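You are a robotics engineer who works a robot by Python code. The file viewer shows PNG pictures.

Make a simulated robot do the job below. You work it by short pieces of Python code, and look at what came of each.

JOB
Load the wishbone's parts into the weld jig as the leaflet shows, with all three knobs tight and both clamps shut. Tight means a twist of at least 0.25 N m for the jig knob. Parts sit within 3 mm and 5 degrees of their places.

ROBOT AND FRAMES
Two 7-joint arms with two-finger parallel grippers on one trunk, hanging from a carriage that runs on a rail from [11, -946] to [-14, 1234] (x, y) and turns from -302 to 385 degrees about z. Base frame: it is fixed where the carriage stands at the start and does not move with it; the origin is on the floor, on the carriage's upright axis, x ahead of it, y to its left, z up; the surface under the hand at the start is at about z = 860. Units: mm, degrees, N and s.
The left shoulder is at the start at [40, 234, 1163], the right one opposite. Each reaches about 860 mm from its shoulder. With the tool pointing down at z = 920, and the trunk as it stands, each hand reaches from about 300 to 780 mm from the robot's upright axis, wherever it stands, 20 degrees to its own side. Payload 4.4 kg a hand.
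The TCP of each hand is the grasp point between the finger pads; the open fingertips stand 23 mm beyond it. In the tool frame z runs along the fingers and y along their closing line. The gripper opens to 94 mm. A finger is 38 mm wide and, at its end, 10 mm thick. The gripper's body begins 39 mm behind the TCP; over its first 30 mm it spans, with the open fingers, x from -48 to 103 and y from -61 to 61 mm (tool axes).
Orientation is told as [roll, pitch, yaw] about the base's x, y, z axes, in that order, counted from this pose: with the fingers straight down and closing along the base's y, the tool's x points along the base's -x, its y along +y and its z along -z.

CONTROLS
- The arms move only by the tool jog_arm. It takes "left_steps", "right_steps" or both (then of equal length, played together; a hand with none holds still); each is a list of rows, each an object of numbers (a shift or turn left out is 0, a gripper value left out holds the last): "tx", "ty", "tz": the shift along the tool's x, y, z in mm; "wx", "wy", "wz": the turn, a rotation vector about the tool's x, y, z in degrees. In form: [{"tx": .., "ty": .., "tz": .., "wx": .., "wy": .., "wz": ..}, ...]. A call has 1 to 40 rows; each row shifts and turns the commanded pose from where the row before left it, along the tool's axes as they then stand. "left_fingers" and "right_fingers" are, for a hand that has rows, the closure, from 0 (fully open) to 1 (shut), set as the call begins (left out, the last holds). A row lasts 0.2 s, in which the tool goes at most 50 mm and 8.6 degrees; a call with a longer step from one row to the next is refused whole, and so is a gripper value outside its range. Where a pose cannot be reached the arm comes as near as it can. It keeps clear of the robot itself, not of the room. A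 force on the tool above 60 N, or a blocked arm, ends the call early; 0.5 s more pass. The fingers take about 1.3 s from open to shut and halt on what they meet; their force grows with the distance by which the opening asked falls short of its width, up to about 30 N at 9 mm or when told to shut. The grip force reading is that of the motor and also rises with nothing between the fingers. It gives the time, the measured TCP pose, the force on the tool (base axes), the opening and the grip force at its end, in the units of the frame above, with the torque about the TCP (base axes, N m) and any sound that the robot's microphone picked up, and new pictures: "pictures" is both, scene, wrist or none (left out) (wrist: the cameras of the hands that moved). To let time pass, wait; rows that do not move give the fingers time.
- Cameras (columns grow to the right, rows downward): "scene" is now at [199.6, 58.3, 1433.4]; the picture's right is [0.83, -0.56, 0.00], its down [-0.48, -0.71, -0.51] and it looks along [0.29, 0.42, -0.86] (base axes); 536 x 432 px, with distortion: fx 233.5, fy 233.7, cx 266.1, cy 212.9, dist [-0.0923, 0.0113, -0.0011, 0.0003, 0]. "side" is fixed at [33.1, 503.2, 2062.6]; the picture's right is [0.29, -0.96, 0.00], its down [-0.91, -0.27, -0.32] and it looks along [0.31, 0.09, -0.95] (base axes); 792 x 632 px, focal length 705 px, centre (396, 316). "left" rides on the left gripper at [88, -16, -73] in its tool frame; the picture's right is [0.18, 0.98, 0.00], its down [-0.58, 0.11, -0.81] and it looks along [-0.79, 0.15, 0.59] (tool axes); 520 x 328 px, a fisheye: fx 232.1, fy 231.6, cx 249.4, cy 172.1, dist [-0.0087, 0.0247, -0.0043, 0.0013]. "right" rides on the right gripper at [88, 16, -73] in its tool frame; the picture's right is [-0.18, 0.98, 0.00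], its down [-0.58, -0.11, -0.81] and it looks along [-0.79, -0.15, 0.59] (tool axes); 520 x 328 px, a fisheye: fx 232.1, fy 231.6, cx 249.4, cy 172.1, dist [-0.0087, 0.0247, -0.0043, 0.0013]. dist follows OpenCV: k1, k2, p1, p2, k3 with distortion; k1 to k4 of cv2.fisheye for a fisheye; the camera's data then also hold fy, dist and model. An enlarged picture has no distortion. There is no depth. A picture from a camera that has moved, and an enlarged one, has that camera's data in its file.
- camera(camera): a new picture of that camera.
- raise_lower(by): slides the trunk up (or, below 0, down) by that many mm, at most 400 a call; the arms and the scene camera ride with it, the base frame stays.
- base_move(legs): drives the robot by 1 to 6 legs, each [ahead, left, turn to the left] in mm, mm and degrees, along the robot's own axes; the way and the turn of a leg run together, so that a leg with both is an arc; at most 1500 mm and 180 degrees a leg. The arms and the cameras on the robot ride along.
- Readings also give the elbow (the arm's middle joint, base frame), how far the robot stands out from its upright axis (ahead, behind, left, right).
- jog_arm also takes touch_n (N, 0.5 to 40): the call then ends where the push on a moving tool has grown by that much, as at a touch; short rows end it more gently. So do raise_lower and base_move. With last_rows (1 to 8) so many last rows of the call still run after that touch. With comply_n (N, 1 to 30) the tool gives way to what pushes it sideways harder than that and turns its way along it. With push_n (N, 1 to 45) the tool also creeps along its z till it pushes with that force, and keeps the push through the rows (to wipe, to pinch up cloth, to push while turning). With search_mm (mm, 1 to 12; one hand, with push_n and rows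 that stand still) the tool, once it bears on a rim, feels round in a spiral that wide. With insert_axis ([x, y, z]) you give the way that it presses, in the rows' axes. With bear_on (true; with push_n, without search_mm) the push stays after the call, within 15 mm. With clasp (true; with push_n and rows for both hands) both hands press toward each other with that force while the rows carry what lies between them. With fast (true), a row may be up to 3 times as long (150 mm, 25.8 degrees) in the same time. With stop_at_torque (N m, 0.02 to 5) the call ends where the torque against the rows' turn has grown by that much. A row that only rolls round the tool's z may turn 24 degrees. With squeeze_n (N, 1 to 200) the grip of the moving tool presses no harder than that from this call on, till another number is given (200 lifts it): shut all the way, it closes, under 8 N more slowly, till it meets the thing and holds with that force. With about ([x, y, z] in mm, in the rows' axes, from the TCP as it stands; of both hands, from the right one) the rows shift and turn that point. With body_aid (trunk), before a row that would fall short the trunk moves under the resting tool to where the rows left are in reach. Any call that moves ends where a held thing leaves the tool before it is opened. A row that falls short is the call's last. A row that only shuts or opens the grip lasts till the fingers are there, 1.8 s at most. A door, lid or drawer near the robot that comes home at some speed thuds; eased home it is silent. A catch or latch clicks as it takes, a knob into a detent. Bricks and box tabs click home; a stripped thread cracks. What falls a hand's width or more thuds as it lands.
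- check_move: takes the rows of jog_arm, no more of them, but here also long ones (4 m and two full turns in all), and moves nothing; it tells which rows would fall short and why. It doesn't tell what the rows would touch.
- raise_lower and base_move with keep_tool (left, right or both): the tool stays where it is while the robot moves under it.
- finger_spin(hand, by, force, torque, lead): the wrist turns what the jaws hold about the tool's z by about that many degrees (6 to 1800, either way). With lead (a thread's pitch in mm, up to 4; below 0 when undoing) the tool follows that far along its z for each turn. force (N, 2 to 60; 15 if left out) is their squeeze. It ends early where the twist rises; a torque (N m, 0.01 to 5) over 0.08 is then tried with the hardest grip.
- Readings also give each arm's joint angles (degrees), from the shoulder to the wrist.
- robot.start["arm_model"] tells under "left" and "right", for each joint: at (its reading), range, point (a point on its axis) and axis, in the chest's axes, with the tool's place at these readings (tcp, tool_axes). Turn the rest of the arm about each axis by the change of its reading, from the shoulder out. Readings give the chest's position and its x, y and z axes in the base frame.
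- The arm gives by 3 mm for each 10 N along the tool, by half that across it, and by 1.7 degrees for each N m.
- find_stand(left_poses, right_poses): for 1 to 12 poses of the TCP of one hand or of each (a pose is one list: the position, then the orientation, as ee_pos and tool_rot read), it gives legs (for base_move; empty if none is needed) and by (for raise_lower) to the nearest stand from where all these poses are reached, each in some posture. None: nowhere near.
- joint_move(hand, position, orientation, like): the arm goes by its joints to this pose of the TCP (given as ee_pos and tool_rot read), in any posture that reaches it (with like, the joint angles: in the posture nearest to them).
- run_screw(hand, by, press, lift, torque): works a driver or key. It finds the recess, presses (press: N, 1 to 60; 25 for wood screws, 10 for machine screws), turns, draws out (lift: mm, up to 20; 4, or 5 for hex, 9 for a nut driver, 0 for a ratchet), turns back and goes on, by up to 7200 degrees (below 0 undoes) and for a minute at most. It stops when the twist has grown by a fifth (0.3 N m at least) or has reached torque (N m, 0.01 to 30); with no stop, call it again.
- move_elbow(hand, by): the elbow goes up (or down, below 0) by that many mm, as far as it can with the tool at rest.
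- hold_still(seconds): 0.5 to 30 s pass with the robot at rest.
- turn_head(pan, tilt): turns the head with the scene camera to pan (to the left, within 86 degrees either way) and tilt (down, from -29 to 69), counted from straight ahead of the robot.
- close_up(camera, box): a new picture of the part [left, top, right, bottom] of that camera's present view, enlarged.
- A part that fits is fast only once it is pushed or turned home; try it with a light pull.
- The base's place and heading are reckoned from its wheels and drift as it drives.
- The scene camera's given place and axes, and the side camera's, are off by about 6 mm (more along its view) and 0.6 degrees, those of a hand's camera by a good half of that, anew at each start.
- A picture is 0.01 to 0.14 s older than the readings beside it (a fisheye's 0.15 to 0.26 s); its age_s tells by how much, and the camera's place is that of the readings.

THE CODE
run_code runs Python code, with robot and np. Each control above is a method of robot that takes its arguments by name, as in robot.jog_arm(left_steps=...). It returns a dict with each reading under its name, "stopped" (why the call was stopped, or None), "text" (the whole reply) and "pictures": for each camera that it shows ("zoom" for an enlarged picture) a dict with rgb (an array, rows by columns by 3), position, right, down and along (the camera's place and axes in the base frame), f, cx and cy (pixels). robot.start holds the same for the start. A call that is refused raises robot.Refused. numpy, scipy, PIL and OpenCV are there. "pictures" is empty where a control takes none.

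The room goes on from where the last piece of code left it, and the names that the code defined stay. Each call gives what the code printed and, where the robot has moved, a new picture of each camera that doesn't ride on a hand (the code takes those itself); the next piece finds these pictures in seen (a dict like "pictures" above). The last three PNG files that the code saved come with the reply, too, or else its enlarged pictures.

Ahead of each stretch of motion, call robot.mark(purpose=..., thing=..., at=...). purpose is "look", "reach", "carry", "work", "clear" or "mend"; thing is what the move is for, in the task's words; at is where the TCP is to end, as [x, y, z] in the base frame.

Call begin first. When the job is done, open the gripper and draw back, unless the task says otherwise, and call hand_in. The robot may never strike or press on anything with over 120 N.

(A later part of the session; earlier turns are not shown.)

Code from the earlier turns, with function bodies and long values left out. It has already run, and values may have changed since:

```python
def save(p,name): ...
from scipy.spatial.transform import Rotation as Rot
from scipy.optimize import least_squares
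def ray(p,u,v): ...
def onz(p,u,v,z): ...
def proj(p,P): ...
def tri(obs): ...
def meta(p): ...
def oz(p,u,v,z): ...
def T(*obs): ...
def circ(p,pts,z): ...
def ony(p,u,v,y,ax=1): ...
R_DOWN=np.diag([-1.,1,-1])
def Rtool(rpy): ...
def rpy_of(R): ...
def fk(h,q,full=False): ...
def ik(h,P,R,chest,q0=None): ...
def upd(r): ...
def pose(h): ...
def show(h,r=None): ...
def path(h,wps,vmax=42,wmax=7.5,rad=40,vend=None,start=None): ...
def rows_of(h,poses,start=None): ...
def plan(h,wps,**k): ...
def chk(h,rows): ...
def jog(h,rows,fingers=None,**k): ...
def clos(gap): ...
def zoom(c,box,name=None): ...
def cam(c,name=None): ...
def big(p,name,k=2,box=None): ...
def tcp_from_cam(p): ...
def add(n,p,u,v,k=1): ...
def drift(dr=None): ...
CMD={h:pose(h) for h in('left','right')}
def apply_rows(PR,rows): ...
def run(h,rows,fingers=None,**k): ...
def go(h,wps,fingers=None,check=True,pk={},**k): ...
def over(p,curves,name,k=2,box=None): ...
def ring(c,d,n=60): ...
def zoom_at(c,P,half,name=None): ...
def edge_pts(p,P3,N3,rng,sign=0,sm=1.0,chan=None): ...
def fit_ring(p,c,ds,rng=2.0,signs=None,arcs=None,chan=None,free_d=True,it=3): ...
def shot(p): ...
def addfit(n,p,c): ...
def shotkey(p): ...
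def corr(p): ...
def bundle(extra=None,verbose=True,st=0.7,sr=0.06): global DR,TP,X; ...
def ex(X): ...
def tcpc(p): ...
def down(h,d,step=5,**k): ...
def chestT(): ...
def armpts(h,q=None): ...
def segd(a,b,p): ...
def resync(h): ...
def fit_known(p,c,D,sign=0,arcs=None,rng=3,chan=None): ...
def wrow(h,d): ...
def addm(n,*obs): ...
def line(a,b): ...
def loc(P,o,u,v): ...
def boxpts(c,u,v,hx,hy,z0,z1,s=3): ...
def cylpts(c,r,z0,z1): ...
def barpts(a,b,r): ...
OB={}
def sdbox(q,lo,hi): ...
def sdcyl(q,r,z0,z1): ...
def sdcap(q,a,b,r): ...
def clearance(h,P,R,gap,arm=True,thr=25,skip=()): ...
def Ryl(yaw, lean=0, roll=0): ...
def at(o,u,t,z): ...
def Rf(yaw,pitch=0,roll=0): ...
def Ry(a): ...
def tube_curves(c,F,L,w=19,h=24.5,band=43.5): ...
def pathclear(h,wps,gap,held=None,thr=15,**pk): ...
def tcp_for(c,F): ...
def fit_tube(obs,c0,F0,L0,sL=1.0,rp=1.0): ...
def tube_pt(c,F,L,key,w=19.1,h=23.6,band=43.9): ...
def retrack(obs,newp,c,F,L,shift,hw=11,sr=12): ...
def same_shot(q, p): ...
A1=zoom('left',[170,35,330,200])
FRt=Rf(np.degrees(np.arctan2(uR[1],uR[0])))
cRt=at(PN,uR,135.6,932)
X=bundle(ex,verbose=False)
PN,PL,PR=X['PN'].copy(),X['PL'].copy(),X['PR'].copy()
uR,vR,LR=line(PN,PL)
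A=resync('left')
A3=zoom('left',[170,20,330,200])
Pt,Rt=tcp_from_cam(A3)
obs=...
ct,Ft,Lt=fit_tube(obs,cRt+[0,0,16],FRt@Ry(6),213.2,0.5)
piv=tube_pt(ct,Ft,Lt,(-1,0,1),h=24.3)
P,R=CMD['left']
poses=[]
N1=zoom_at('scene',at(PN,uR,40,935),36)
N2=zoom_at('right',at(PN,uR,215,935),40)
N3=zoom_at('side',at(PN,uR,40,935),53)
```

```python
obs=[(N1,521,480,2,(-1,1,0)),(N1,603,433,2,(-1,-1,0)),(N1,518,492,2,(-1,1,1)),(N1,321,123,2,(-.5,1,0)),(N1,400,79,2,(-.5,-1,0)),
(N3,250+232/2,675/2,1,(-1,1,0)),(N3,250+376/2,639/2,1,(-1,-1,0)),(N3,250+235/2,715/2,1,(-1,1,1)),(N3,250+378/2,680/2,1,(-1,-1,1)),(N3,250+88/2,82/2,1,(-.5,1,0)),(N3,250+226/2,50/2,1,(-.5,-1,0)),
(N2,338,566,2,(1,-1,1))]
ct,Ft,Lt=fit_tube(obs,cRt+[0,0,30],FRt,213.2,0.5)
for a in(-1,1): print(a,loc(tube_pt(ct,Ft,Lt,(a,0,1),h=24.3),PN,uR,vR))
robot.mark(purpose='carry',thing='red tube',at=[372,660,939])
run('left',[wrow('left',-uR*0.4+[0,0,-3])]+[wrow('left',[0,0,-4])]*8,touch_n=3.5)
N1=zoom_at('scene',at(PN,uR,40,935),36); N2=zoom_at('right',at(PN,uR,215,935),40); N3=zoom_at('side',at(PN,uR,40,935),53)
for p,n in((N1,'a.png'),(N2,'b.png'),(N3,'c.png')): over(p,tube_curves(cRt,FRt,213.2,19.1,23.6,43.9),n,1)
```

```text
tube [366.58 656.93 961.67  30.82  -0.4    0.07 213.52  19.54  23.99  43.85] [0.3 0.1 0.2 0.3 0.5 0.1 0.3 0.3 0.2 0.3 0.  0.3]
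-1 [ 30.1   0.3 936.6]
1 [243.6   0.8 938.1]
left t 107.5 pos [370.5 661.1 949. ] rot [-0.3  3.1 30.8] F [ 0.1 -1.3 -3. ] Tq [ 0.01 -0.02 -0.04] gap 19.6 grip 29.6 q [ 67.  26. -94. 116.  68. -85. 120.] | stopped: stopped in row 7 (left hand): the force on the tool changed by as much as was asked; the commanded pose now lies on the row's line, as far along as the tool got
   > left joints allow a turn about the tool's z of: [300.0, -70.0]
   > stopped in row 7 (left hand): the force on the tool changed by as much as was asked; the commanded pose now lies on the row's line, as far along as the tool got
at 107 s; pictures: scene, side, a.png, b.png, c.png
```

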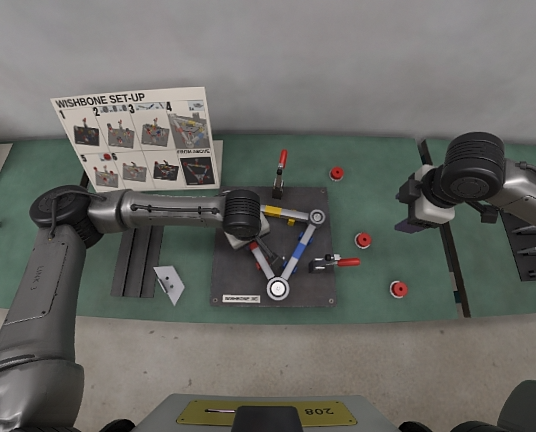

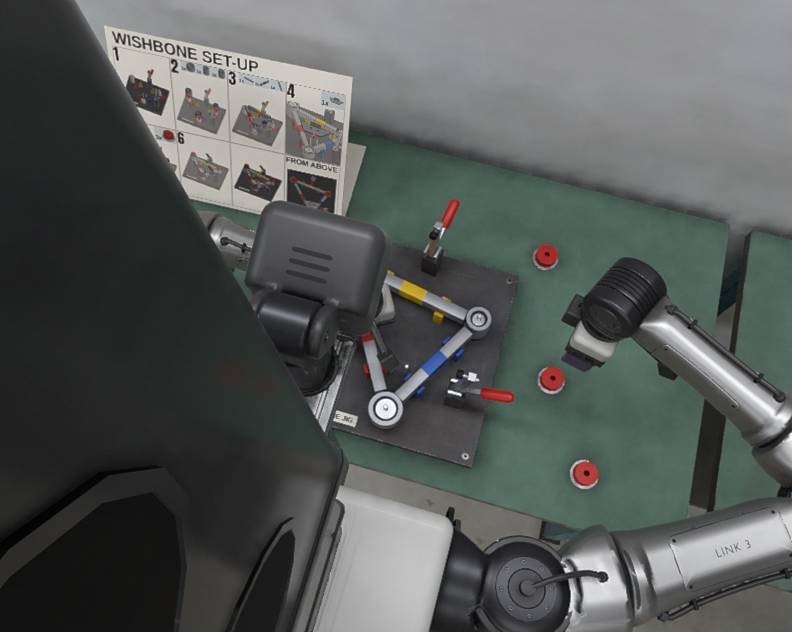

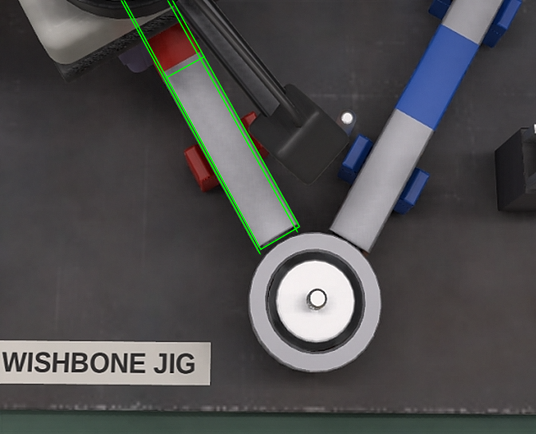

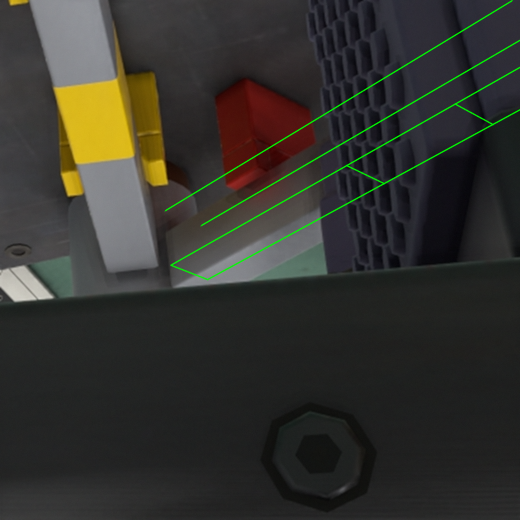

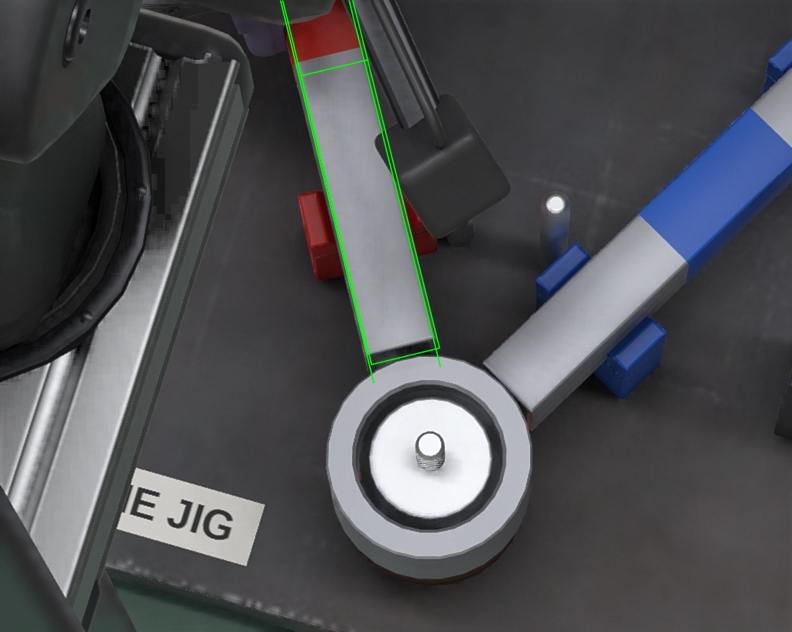

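```python
resync('left')
run('left',[wrow('left',-vR*1.4+[0,0,-0.5])]+[wrow('left',[0,0,-4])]*4,touch_n=6)
N1=zoom_at('scene',at(PN,uR,40,935),36); N2=zoom_at('right',at(PN,uR,215,935),40); N3=zoom_at('side',at(PN,uR,40,935),53)
for p,n in((N1,'a.png'),(N2,'b.png'),(N3,'c.png')): over(p,tube_curves(cRt,FRt,213.2,19.1,23.6,43.9),n,1)
```

```text
left t 109.0 pos [372.1 659.1 940.2] rot [-0.1  3.2 30.7] F [-0.6  0.5 -3.5] Tq [ 0.02 -0.02 -0.04] gap 19.6 grip 30.3 q [ 66.  26. -94. 114.  67. -84. 120.] | stopped: stopped in row 5 (left hand): the force on the tool changed by as much as was asked; the commanded pose now lies on the row's line, as far along as the tool got
   > left joints allow a turn about the tool's z of: [300.0, -70.0]
   > stopped in row 5 (left hand): the force on the tool changed by as much as was asked; the commanded pose now lies on the row's line, as far along as the tool got
at 109 s; pictures: scene, side, a.png, b.png, c.png
```

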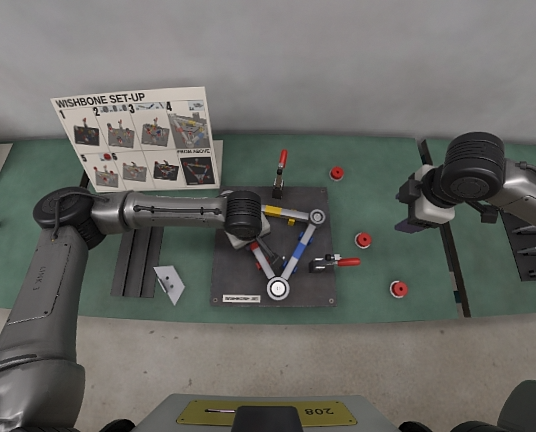

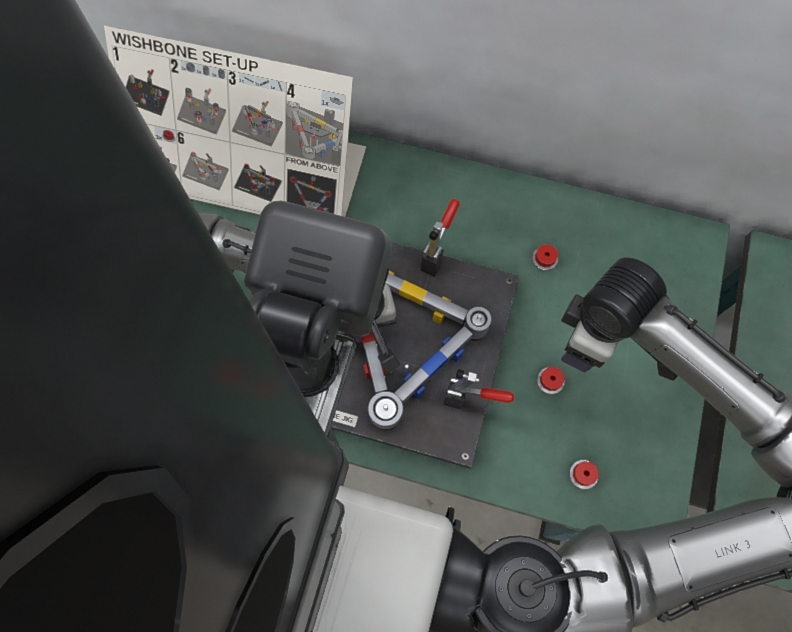

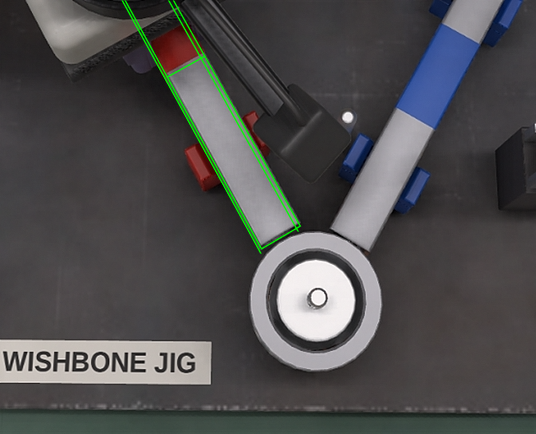

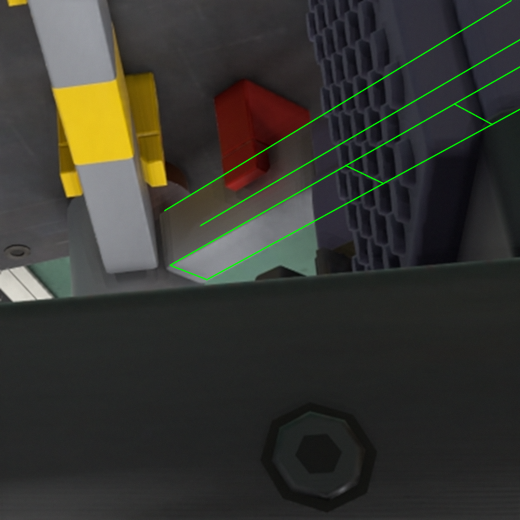

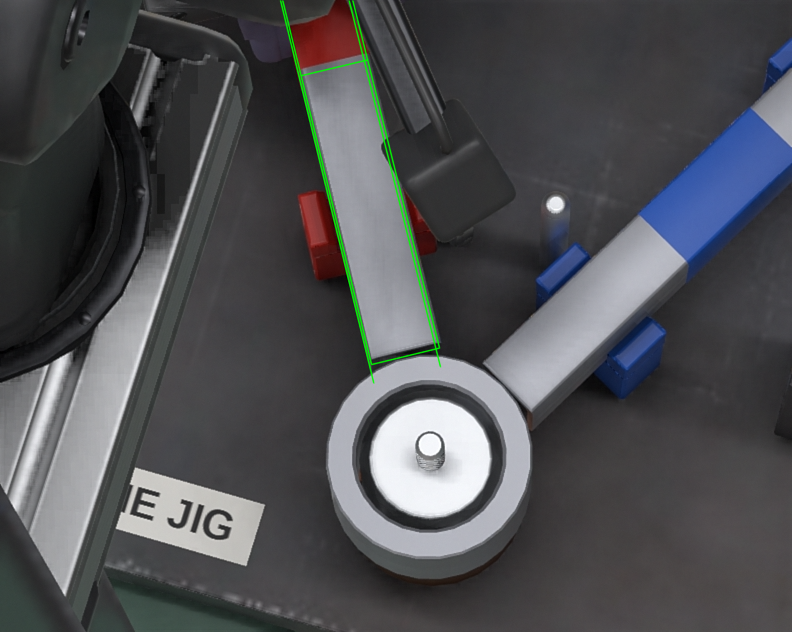

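```python
resync('left')
robot.mark(purpose='clear',thing='red tube',at=[365,680,1000])
run('left',[{}],fingers=clos(32))
Gp=np.array([X[n] for n in('Ga','Gb','Gc','Gd','G1','G2')]); m=Gp.mean(0); n_=np.linalg.svd(Gp-m)[2][2]; n_*=np.sign(n_[2])
ug=X['Ga']-X['Gd']+X['Gb']-X['Gc']; ug-=n_*(ug@n_); ug/=np.linalg.norm(ug); FG=np.stack([ug,np.cross(n_,ug),n_],1); oG=(X['G1']+X['G2'])/2; oG-=n_*((oG-m)@n_)
print(Rot.from_matrix(FG).as_euler('ZYX',degrees=True),oG)
for n in('Ga','Gb','Gc','Gd','G1','G2','Ta','Tb','Tc','Td'): print(n,FG.T@(X[n]-oG))
gG=oG+FG@np.array([0,17.7,31.7]); RgG=FG@R_DOWN
P,R=CMD['left']; OB['rtube']=boxpts(cRt,uR,vR,107,10,907,932)
wps=[(P+[0,0,65],R),(gG+[15,-30,105],RgG),(gG+[0,0,45],RgG)]
print(pathclear('left',wps,32,rad=35))
robot.mark(purpose='reach',thing='gusset',at=gG.tolist())
go('left',wps,pk=dict(rad=35))
A=resync('left'); print(tcp_from_cam(A)[0]-gG)
def gus_curves(o,F,th=19,t0=16,t1=19.5):
    Q=lambda a,b,z:o+F@np.array([a,b,z]); seg=lambda a,b:np.linspace(a,b,8)
    pl=[Q(64,19.7,0),Q(35.3,-30,0),Q(-35.3,-30,0),Q(-64,19.7,0)]; tb=[Q(21.8,t1,th),Q(21.8,t0,th),Q(-21.8,t0,th),Q(-21.8,t1,th)]
    cs=[seg(pl[i],pl[(i+1)%4]) for i in range(4)]+[seg(tb[i],tb[(i+1)%4]) for i in range(4)]+[seg(Q(-21.8,t,0),Q(-21.8,t,th)) for t in(t0,t1)]
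    a=np.linspace(0,2*np.pi,30)
    for s in(-14,14): cs.append(np.array([Q(s+4.8*np.cos(t),4.8*np.sin(t),0) for t in a]))
    return cs
A1=zoom_at('left',oG+[0,0,5],75); over(A1,gus_curves(oG,FG),'a.png')
Yj=zoom('scene',[205,175,345,310]); big(Yj,'b.png')
```

```text
left t 109.9 pos [372.9 658.6 941.6] rot [-0.1  3.2 30.7] F [-0.8 -0.4 -0.7] Tq [0.02 0.01 0.02] gap 31.4 grip 0.0 q [ 66.  26. -94. 114.  67. -84. 120.] | stopped: None
   > left joints allow a turn about the tool's z of: [300.0, -70.0]
   meas-cmd [ 0.73 -0.09  1.27] [0. 0. 0.]
[36.6  -1.58  0.51] [259.71 888.13 865.73]
Ga [64.02 19.76 -0.12]
Gb [ 35.15 -30.03  -0.02]
Gc [-35.49 -29.85  -0.09]
Gd [-64.08  19.57  -0.05]
G1 [13.89  0.02  0.23]
G2 [-13.89  -0.02   0.05]
Ta [21.57 19.54 18.29]
Tb [21.87 16.47 16.52]
Tc [-21.77  19.28  18.05]
Td [-21.04  16.39  15.94]
{('rtube', 'finger'): 5.1}
12 rows NOT RUN: left hand would fall short: row 8, 9 (row 8: joint 4 at its end (1 is at the shoulder); short by 25.0 mm and 1.0 degrees; another posture of the arm reaches the last pose; with body_aid the robot looks for a place from which the rows are in reach)
Traceback (most recent call last):
  File "code79", line 14, in <module>
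    go('left',wps,pk=dict(rad=35))
    ~~^^^^^^^^^^^^^^^^^^^^^^^^^^^^
  File "code26", line 7, in go
    print(len(rows),'rows NOT RUN:',c['text']); raise RuntimeError('unreachable')
                                                ^^^^^^^^^^^^^^^^^^^^^^^^^^^^^^^^^
RuntimeError: unreachable
at 110 s; pictures: scene, side
```

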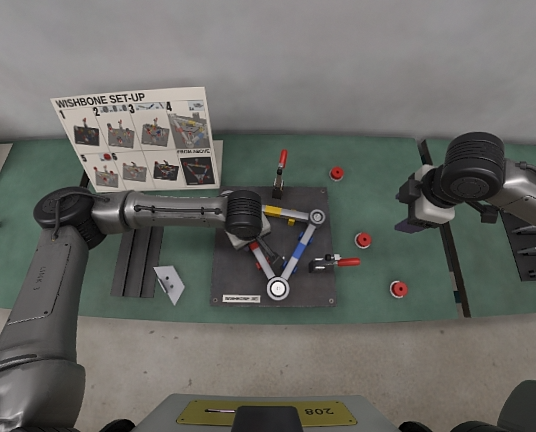

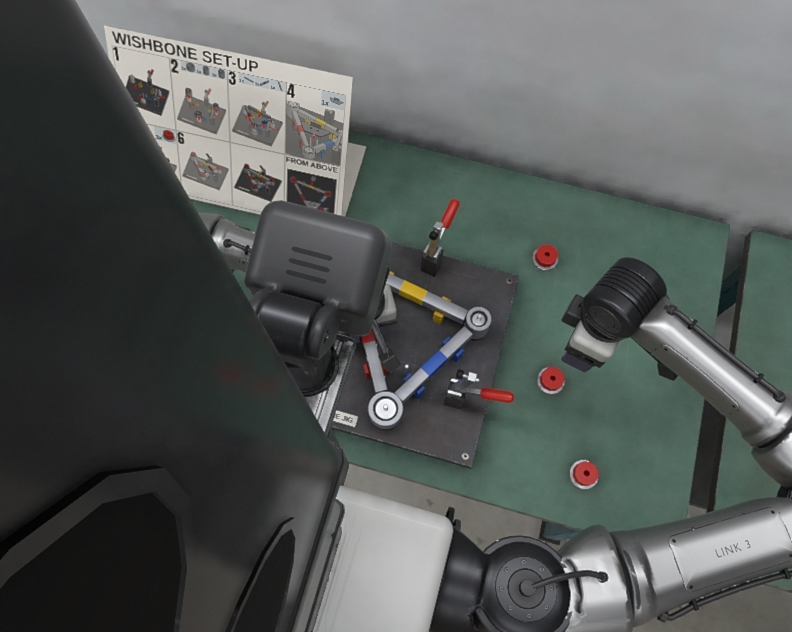

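```python
def gus_curves(o,F,th=18,t0=15.7,t1=19.7):
    Q=lambda a,b,z:o+F@np.array([a,b,z]); seg=lambda a,b:np.linspace(a,b,8)
    pl=[Q(64,19.7,0),Q(35.3,-30,0),Q(-35.3,-30,0),Q(-64,19.7,0)]; tb=[Q(21.8,t1,th),Q(21.8,t0,th),Q(-21.8,t0,th),Q(-21.8,t1,th)]
    cs=[seg(pl[i],pl[(i+1)%4]) for i in range(4)]+[seg(tb[i],tb[(i+1)%4]) for i in range(4)]+[seg(Q(-21.8,t,0),Q(-21.8,t,th)) for t in(t0,t1)]
    a=np.linspace(0,2*np.pi,30)
    for s in(-14,14): cs.append(np.array([Q(s+4.8*np.cos(t),4.8*np.sin(t),0) for t in a]))
    return cs
wps=[(P+[0,0,55],R),([325,800,975],Ryl(34,1)),(gG+[0,0,32],RgG)]
print(pathclear('left',wps,32,rad=35))
go('left',wps,pk=dict(rad=35))
A=resync('left'); print(tcp_from_cam(A)[0]-gG)
A1=zoom_at('left',oG+[0,0,5],75); over(A1,gus_curves(oG,FG),'a.png')
Yj=zoom('scene',[205,175,345,310]); big(Yj,'b.png')
```

```text
{('rtube', 'finger'): 5.1}
left t 112.5 pos [248.8 904.8 930. ] rot [ 0.6 -1.4 36.3] F [-0.7 -0.2  0. ] Tq [ 0.    0.02 -0.03] gap 31.4 grip 0.0 q [  58.   71. -100.  142.   50.  -76.  113.] | stopped: None
   > left joints allow a turn about the tool's z of: [300.0, -60.0]
   meas-cmd [0.18 3.22 0.42] [-0.04  0.2  -0.29]
[-0.48  1.69 32.95]
at 112 s; pictures: scene, side, a.png, b.png
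```

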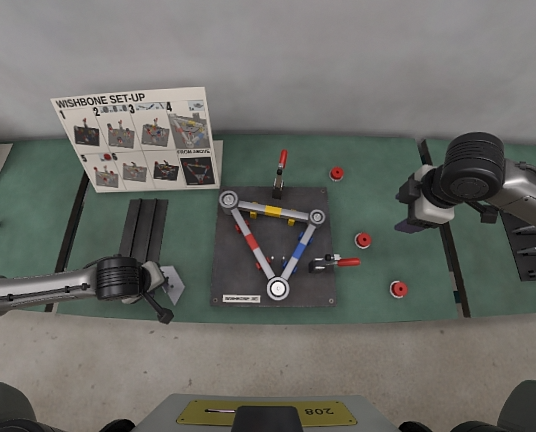

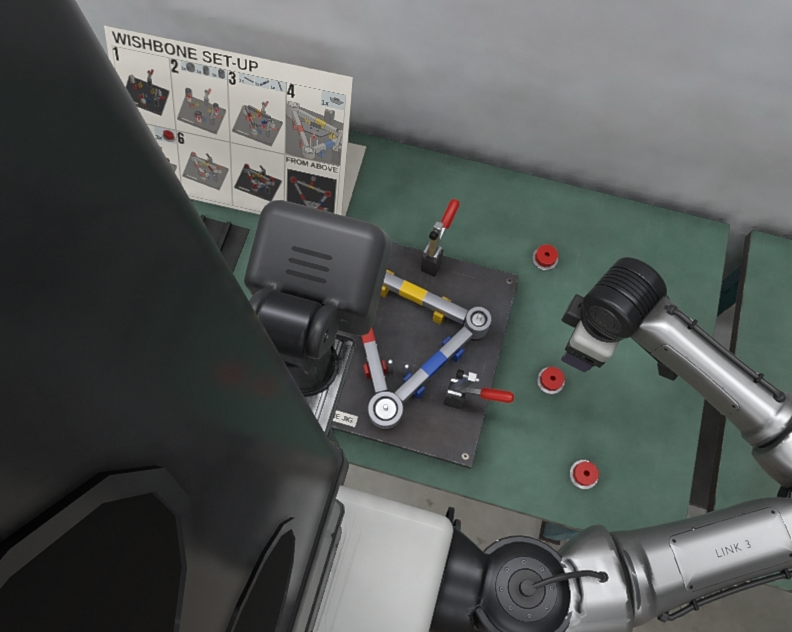

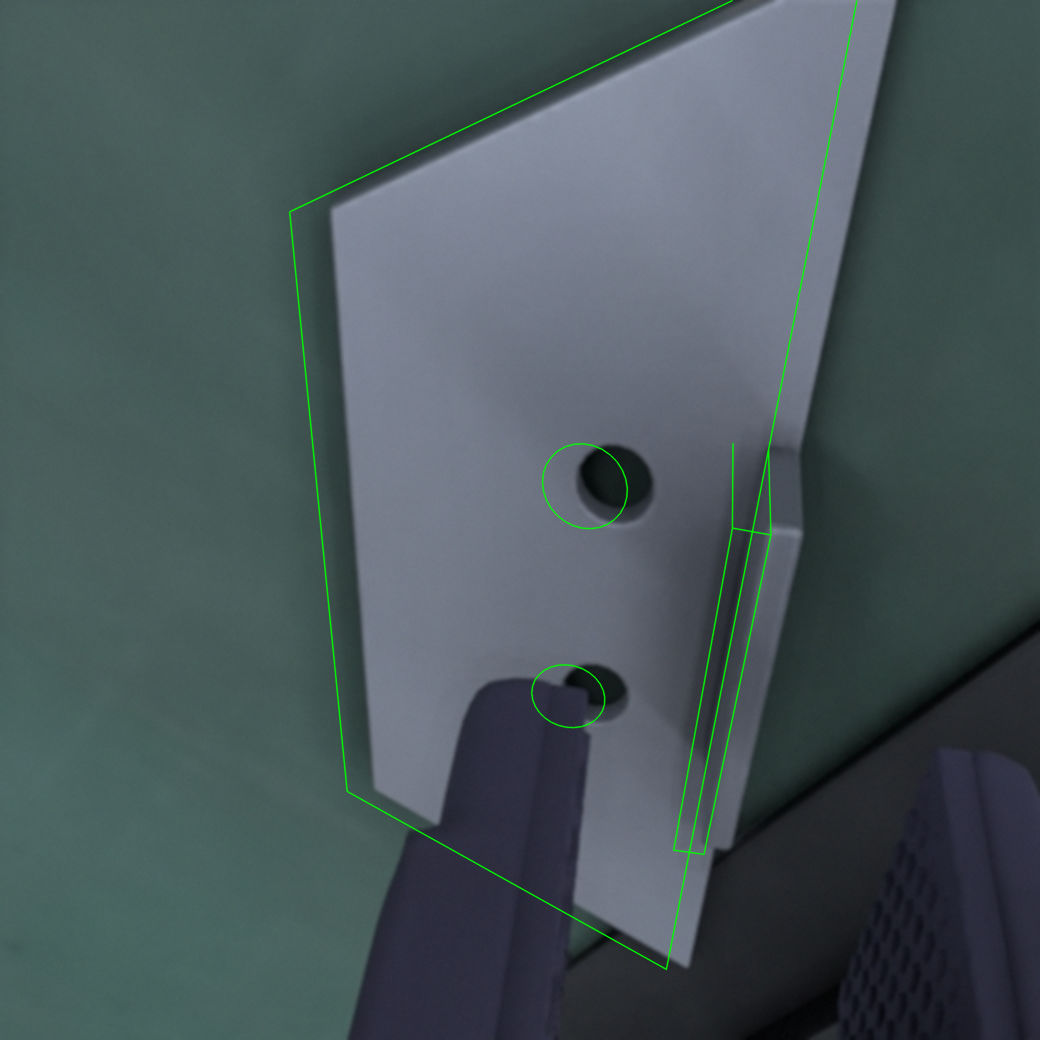

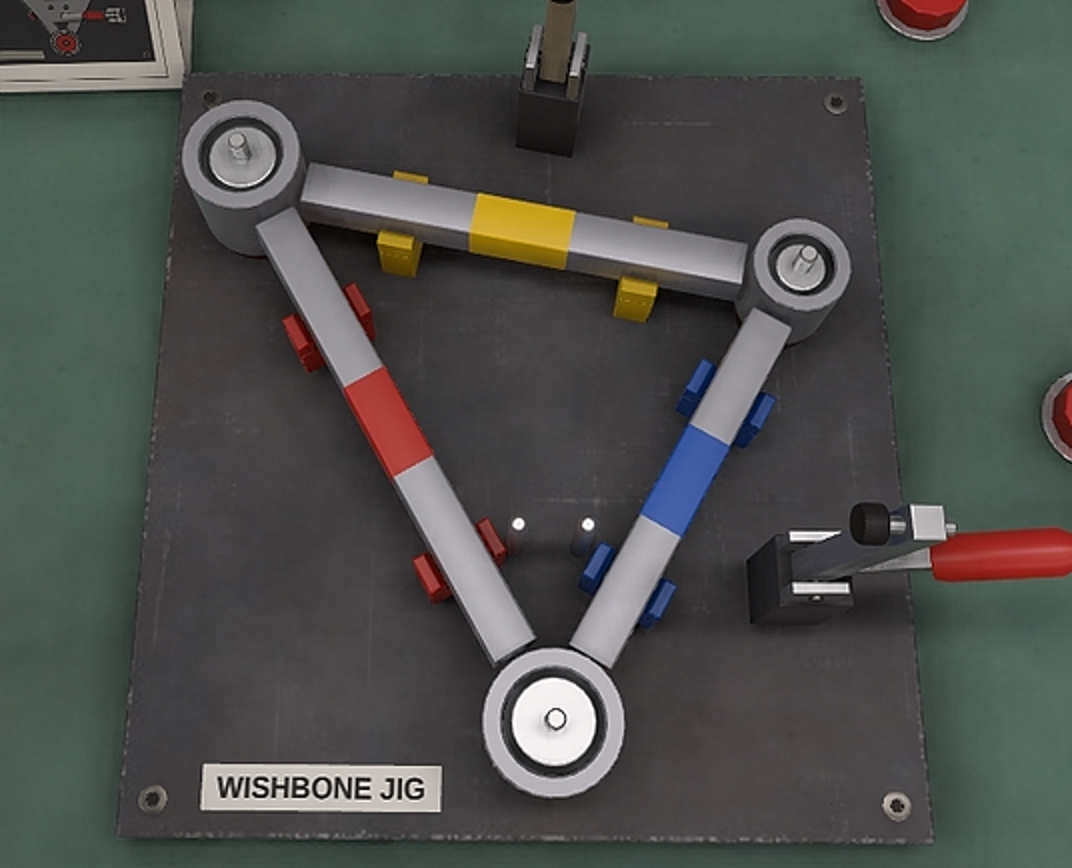

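```python
def fit_rigid(obs,o0,F0,st=(5,5,3),sr=(2,1,1),extra=None):
    rays=[(corr(p)['position'],ray(corr(p),u/k,v/k),np.array(q,float)) for p,u,v,k,q in obs]
    def f(x,det=False):
        F=F0@Rf(*x[3:6]); o=[np.cross(o0+x[:3]+F@q-O,r)/0.25 for O,r,q in rays]
        if det: return np.round([np.linalg.norm(t)*0.25 for t in o],1)
        return np.r_[np.concatenate(o),x[:3]/st,x[3:]/sr]
    s=least_squares(f,np.zeros(6),loss='soft_l1',f_scale=2); print('fit',s.x,f(s.x,True)); return o0+s.x[:3],F0@Rf(*s.x[3:])
k_=1.006
obs=[(A1,330,209,2,np.array([-35.4,-30,0])*k_),(A1,374,790,2,np.array([35.4,-30,0])*k_),(A1,689,968,2,np.array([64,19.7,0])*k_),(A1,615.5,484,2,[-14,0,0]),(A1,595,693,2,[14,0,0]),(A1,799,452,2,[-22,19.8,0])]
oG2,FG2=fit_rigid(obs,oG,FG)
def onplane(p,u,v,o,F,ax,val):
    q=corr(p); O=F.T@(q['position']-o); r=F.T@ray(q,u,v); return O+r*(val-O[ax])/r[ax]
print('tab',onplane(A1,803/2,531/2,oG2,FG2,0,-22),onplane(A1,769/2,528/2,oG2,FG2,0,-22),onplane(A1,732/2,849/2,oG2,FG2,0,22))
over(A1,gus_curves(oG2,FG2),'a.png',1)
print('pins above tubes',X['pinL'],X['pinR'])
```

```text
fit [-1.95  2.93 -1.68  0.1  -0.17  0.47] [0.1 0.1 0.1 0.3 0.2 0.4]
tab [-22.    19.75  17.99] [-22.    16.17  18.62] [22.   20.07 17.42]
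pins above tubes [323.97 601.64 942.9 ] [324.22 573.74 942.84]
at 112 s; pictures: a.png
```

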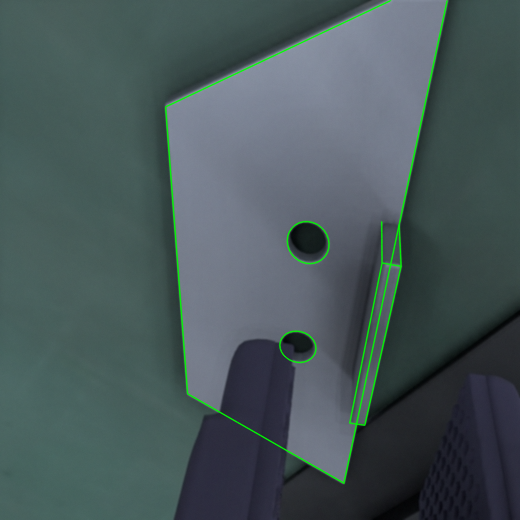

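```python
CMD['left']=(tcp_from_cam(A1)[0],CMD['left'][1])
g=oG2+FG2@np.array([0,17.9,30]); Rg=FG2@R_DOWN
go('left',[(g+[0,0,16],Rg),(g,Rg)],pk=dict(vmax=16),fingers=clos(20))
A2=zoom_at('left',oG2+[0,0,5],85); Pt,Rt=tcp_from_cam(A2); print(Pt-g); over(A2,gus_curves(oG2,FG2),'a.png')
```

```text
left t 113.7 pos [247.4 904.5 894.7] rot [ 0.8 -2.  36.9] F [-0.6  0.   0. ] Tq [0.03 0.01 0.04] gap 19.5 grip 0.1 q [  54.   69. -102.  138.   44.  -73.  114.] | stopped: None
   > left joints allow a turn about the tool's z of: [300.0, -60.0]
   meas-cmd [0.77 0.06 0.36] [-0.   -0.3   0.21]
[-1.16 -1.74  0.31]
at 114 s; pictures: scene, side, a.png
```

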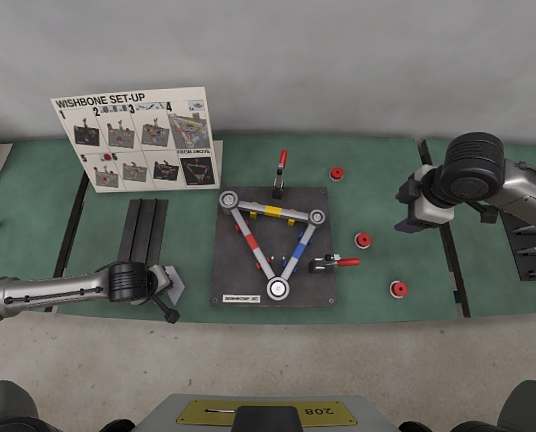

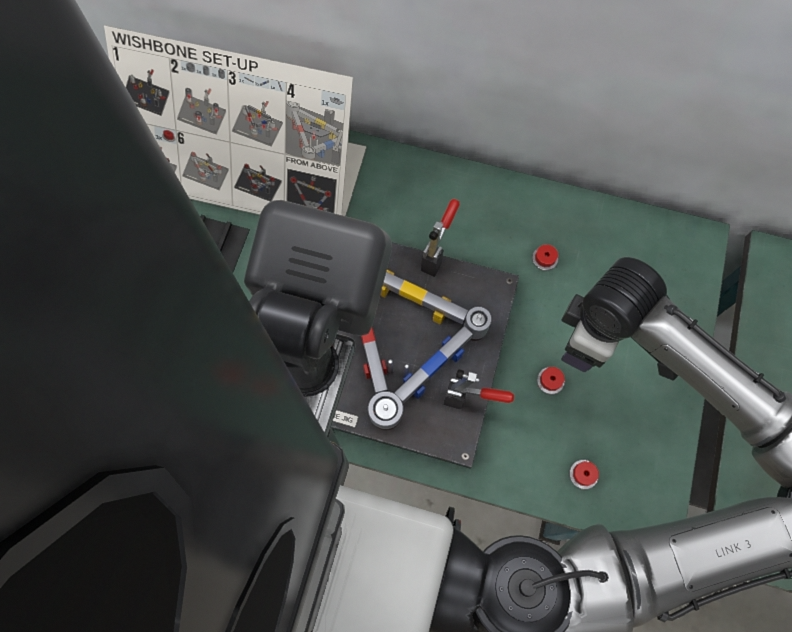

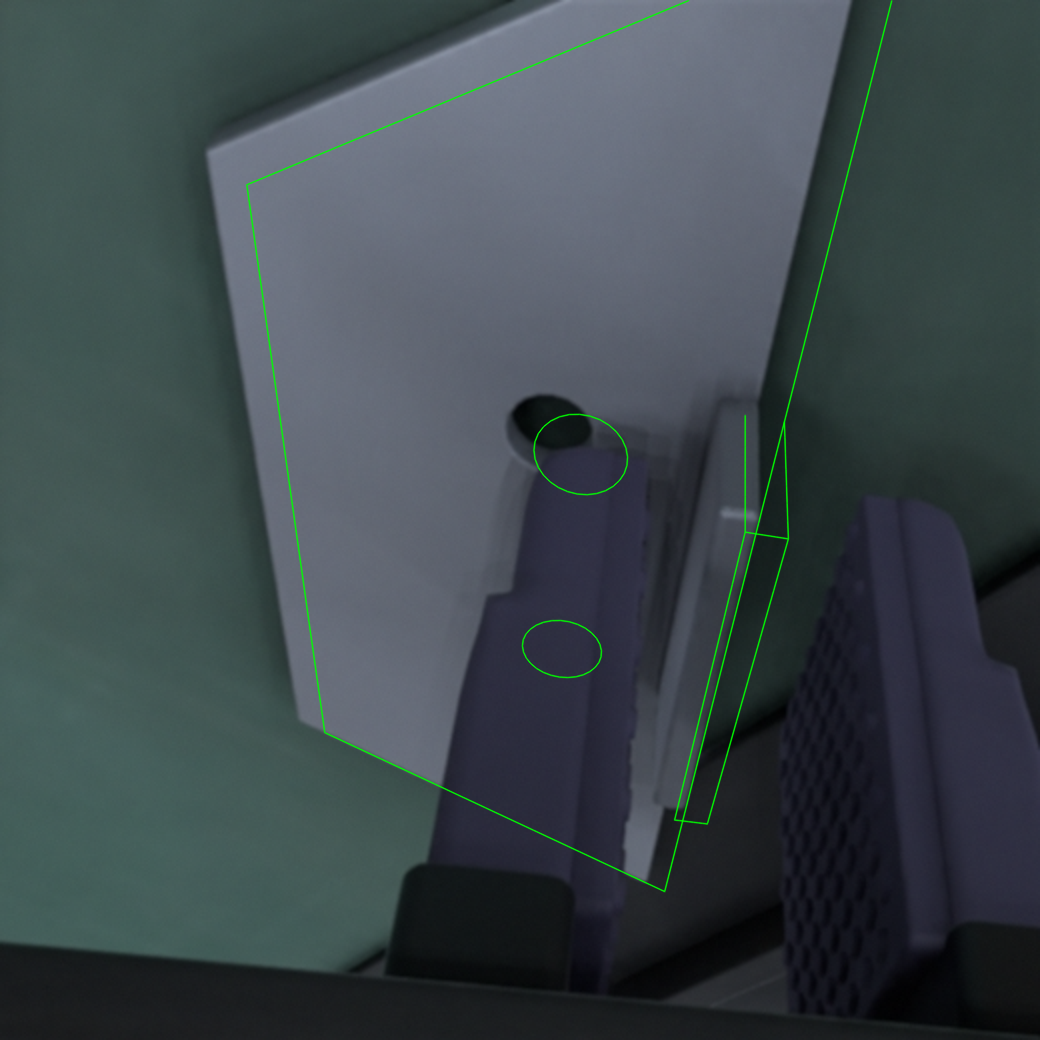

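```python
obs=[(A2,206,151,2,np.array([-35.4,-30,0])*k_),(A2,299,720,2,np.array([35.4,-30,0])*k_),(A2,645,882,2,np.array([64,19.7,0])*k_),(A2,549.5,434,2,[-14,0,0]),(A2,758,400,2,[-22,19.8,0]),(A2,720,512,2,[-22,16.1,18])]
oG3,FG3=fit_rigid(obs,oG2,FG2,sr=(1,.5,.5))
d=FG3.T@(oG3+FG3@np.array([0,17.9,30])-Pt); print(d)
d[0]=0; d=np.clip(d,-3,3)
run('left',[wrow('left',FG3@d)]+[{}]*4,fingers=1.0)
A3=zoom_at('left',oG3+[0,0,5],85); Pt,Rt=tcp_from_cam(A3); big(A3,'a.png')
```

```text
fit [ 0.8  -3.34 -0.75 -0.2   0.11 -0.01] [0.1 0.1 0.  0.3 0.  0.2]
[ 0.72 -2.46 -1.05]
left t 114.8 pos [248.6 901.6 894.4] rot [ 0.8 -2.  36.9] F [0.5 0.1 0.3] Tq [ 0.01  0.03 -0.02] gap 3.7 grip 29.6 q [  54.   68. -102.  137.   44.  -73.  114.] | stopped: None
   > left joints allow a turn about the tool's z of: [300.0, -60.0]
   meas-cmd [ 0.5  -0.9   1.15] [-0.   -0.3   0.21]
at 115 s; pictures: scene, side, a.png
```

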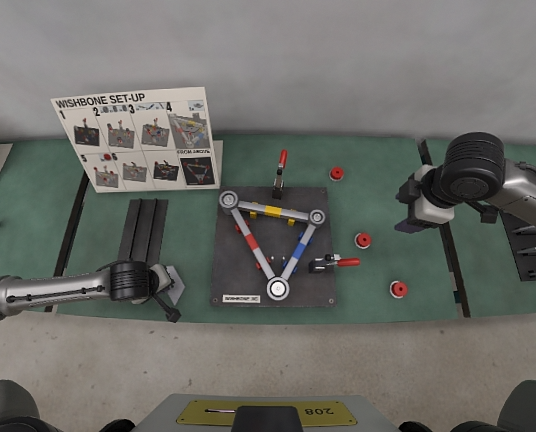

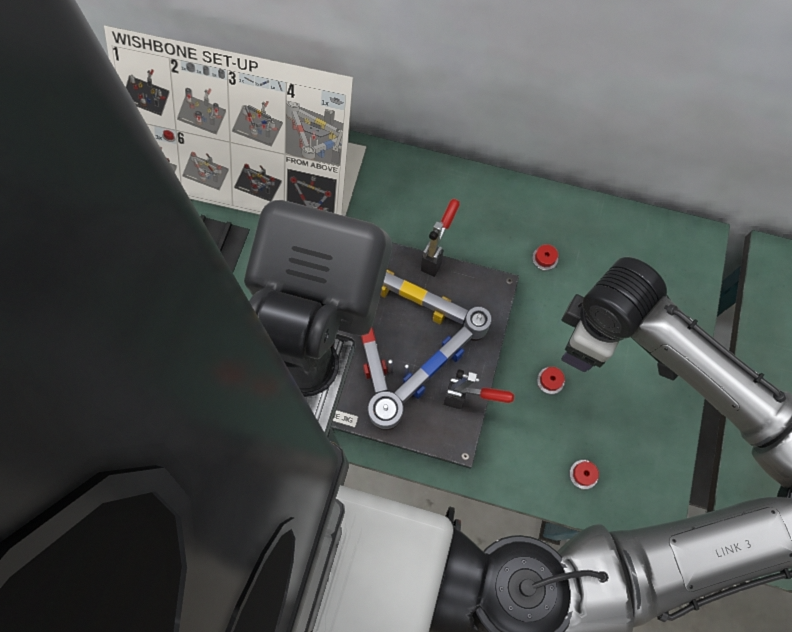

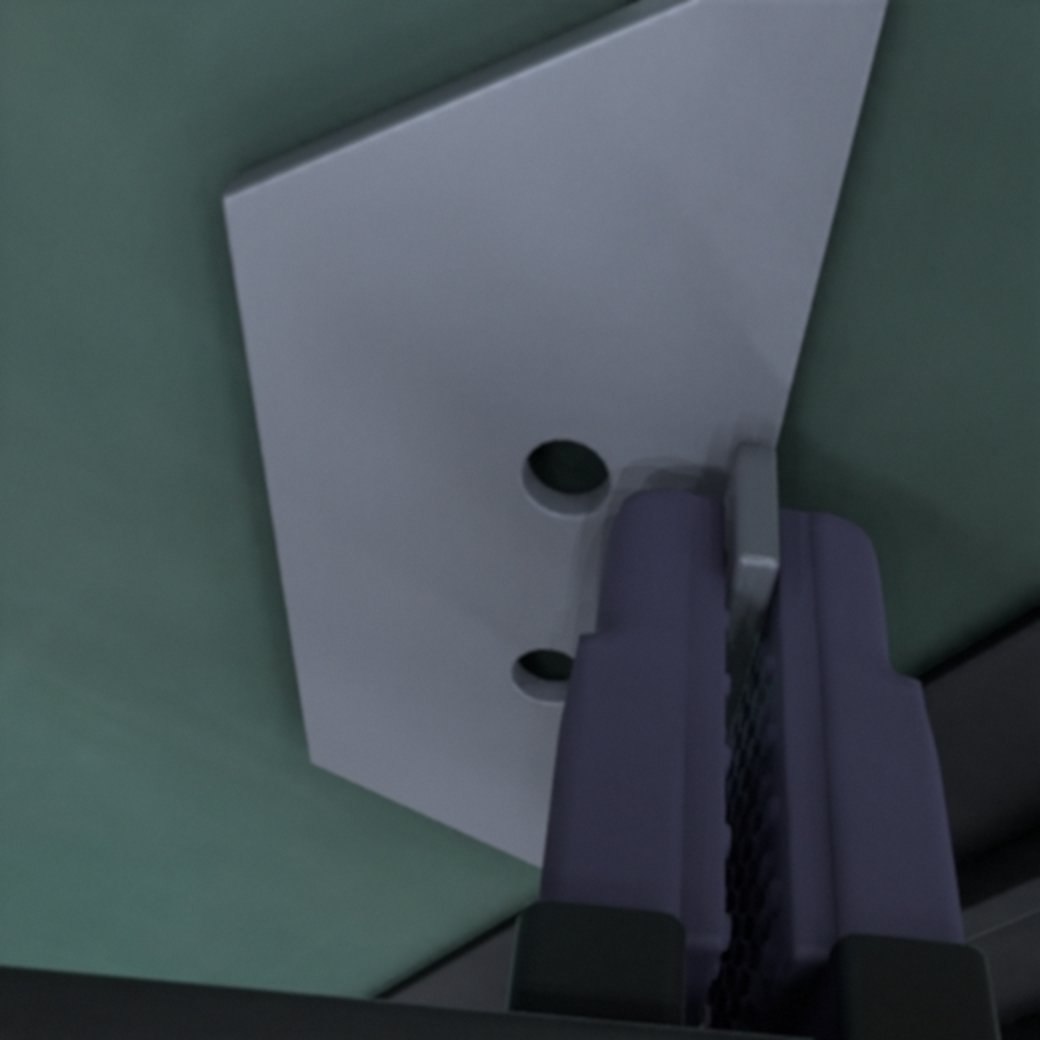

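```python
def gobs(p,pts): 
    M={'Gc':np.array([-35.4,-30,0])*k_,'Gb':np.array([35.4,-30,0])*k_,'Ga':np.array([64,19.7,0])*k_,'Gd':np.array([-64,19.7,0])*k_,'h-':[-14,0,0],'h+':[14,0,0],'tb':[-22,19.8,0],'tt':[-22,16.1,18],'to':[-22,19.8,18]}
    return [(p,u,v,k,M[n]) for n,u,v,k in pts]
oG4,FG4=fit_rigid(gobs(A3,[('Gc',222,198,2),('Gb',311,762,2),('h-',566,477,2),('h+',550,675,2),('tb',777,447,2),('tt',741,559,2),('to',778,561,2)]),oG3,FG3,sr=(1,1,1))
HC=Rt.T@(oG4-Pt); HF=Rt.T@FG4; print(HC,Rot.from_matrix(R_DOWN@HF).as_euler('ZYX',degrees=True))
pm=(X['pinL']+X['pinR'])/2; up=X['pinR']-X['pinL']; FGt=Rf(-89.4); print(np.degrees(np.arctan2(up[1],up[0]))); oGt=np.r_[pm[:2],935.]
Ph,Rh=tcp_for(oGt+[0,0,17],FGt); print(Ph,rpy_of(Rh))
resync('left'); P,R=CMD['left']
wps=[(P+[3,0,32],R),([345,850,1010],Ryl(5)),([345,640,1020],Ryl(-80)),(Ph+[0,0,25],Rh),(Ph,Rh)]
print(pathclear('left',wps,4,(HC,HF,[-65,-30,-3],[65,20,0]),rad=30))
robot.mark(purpose='carry',thing='gusset',at=tcp_for(oGt,FGt)[0].tolist())
go('left',wps,pk=dict(rad=30))
A=resync('left'); Pt,Rt=tcp_from_cam(A); print(Pt-Ph,rpy_of(Rt))
A4=zoom_at('left',Pt+Rt@HC+[0,0,5],100); over(A4,gus_curves(Pt+Rt@HC,Rt@HF)+[X['pinL'],X['pinR'],PN],'a.png')
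E1=zoom_at('scene',[305,588,945],36); big(E1,'b.png'); E3=zoom_at('side',[305,588,945],53); save(E3,'c.png')
```

```text
fit [ 2.24  0.05  1.92  0.29 -0.01  0.07] [0.  0.2 0.3 0.2 0.3 0.3 0.2]
[ -0.06 -17.78  28.43] [0.03 0.43 0.32]
-89.48622036518435
[342.03 588.15 980.32] [ -0.32  -0.43 -89.42]
{('pins', 'held'): 6.0, ('pins', 'finger'): 14.4}
left t 119.6 pos [340.4 586.5 980.6] rot [ -0.1  -0.4 -89.2] F [ 0.1  0.  -1.7] Tq [-0.01 -0.04 -0.02] gap 3.7 grip 30.4 q [  77.   13. -101.  116.   72.  -82.   14.] | stopped: None
   > left joints allow a turn about the tool's z of: [190.0, -170.0]
   meas-cmd [-1.63 -1.65  0.28] [ 0.04 -0.22  0.22]
[-1.48 -2.56 -0.19] [ -0.26  -0.33 -89.23]
at 120 s; pictures: scene, side, a.png, b.png, c.png
```

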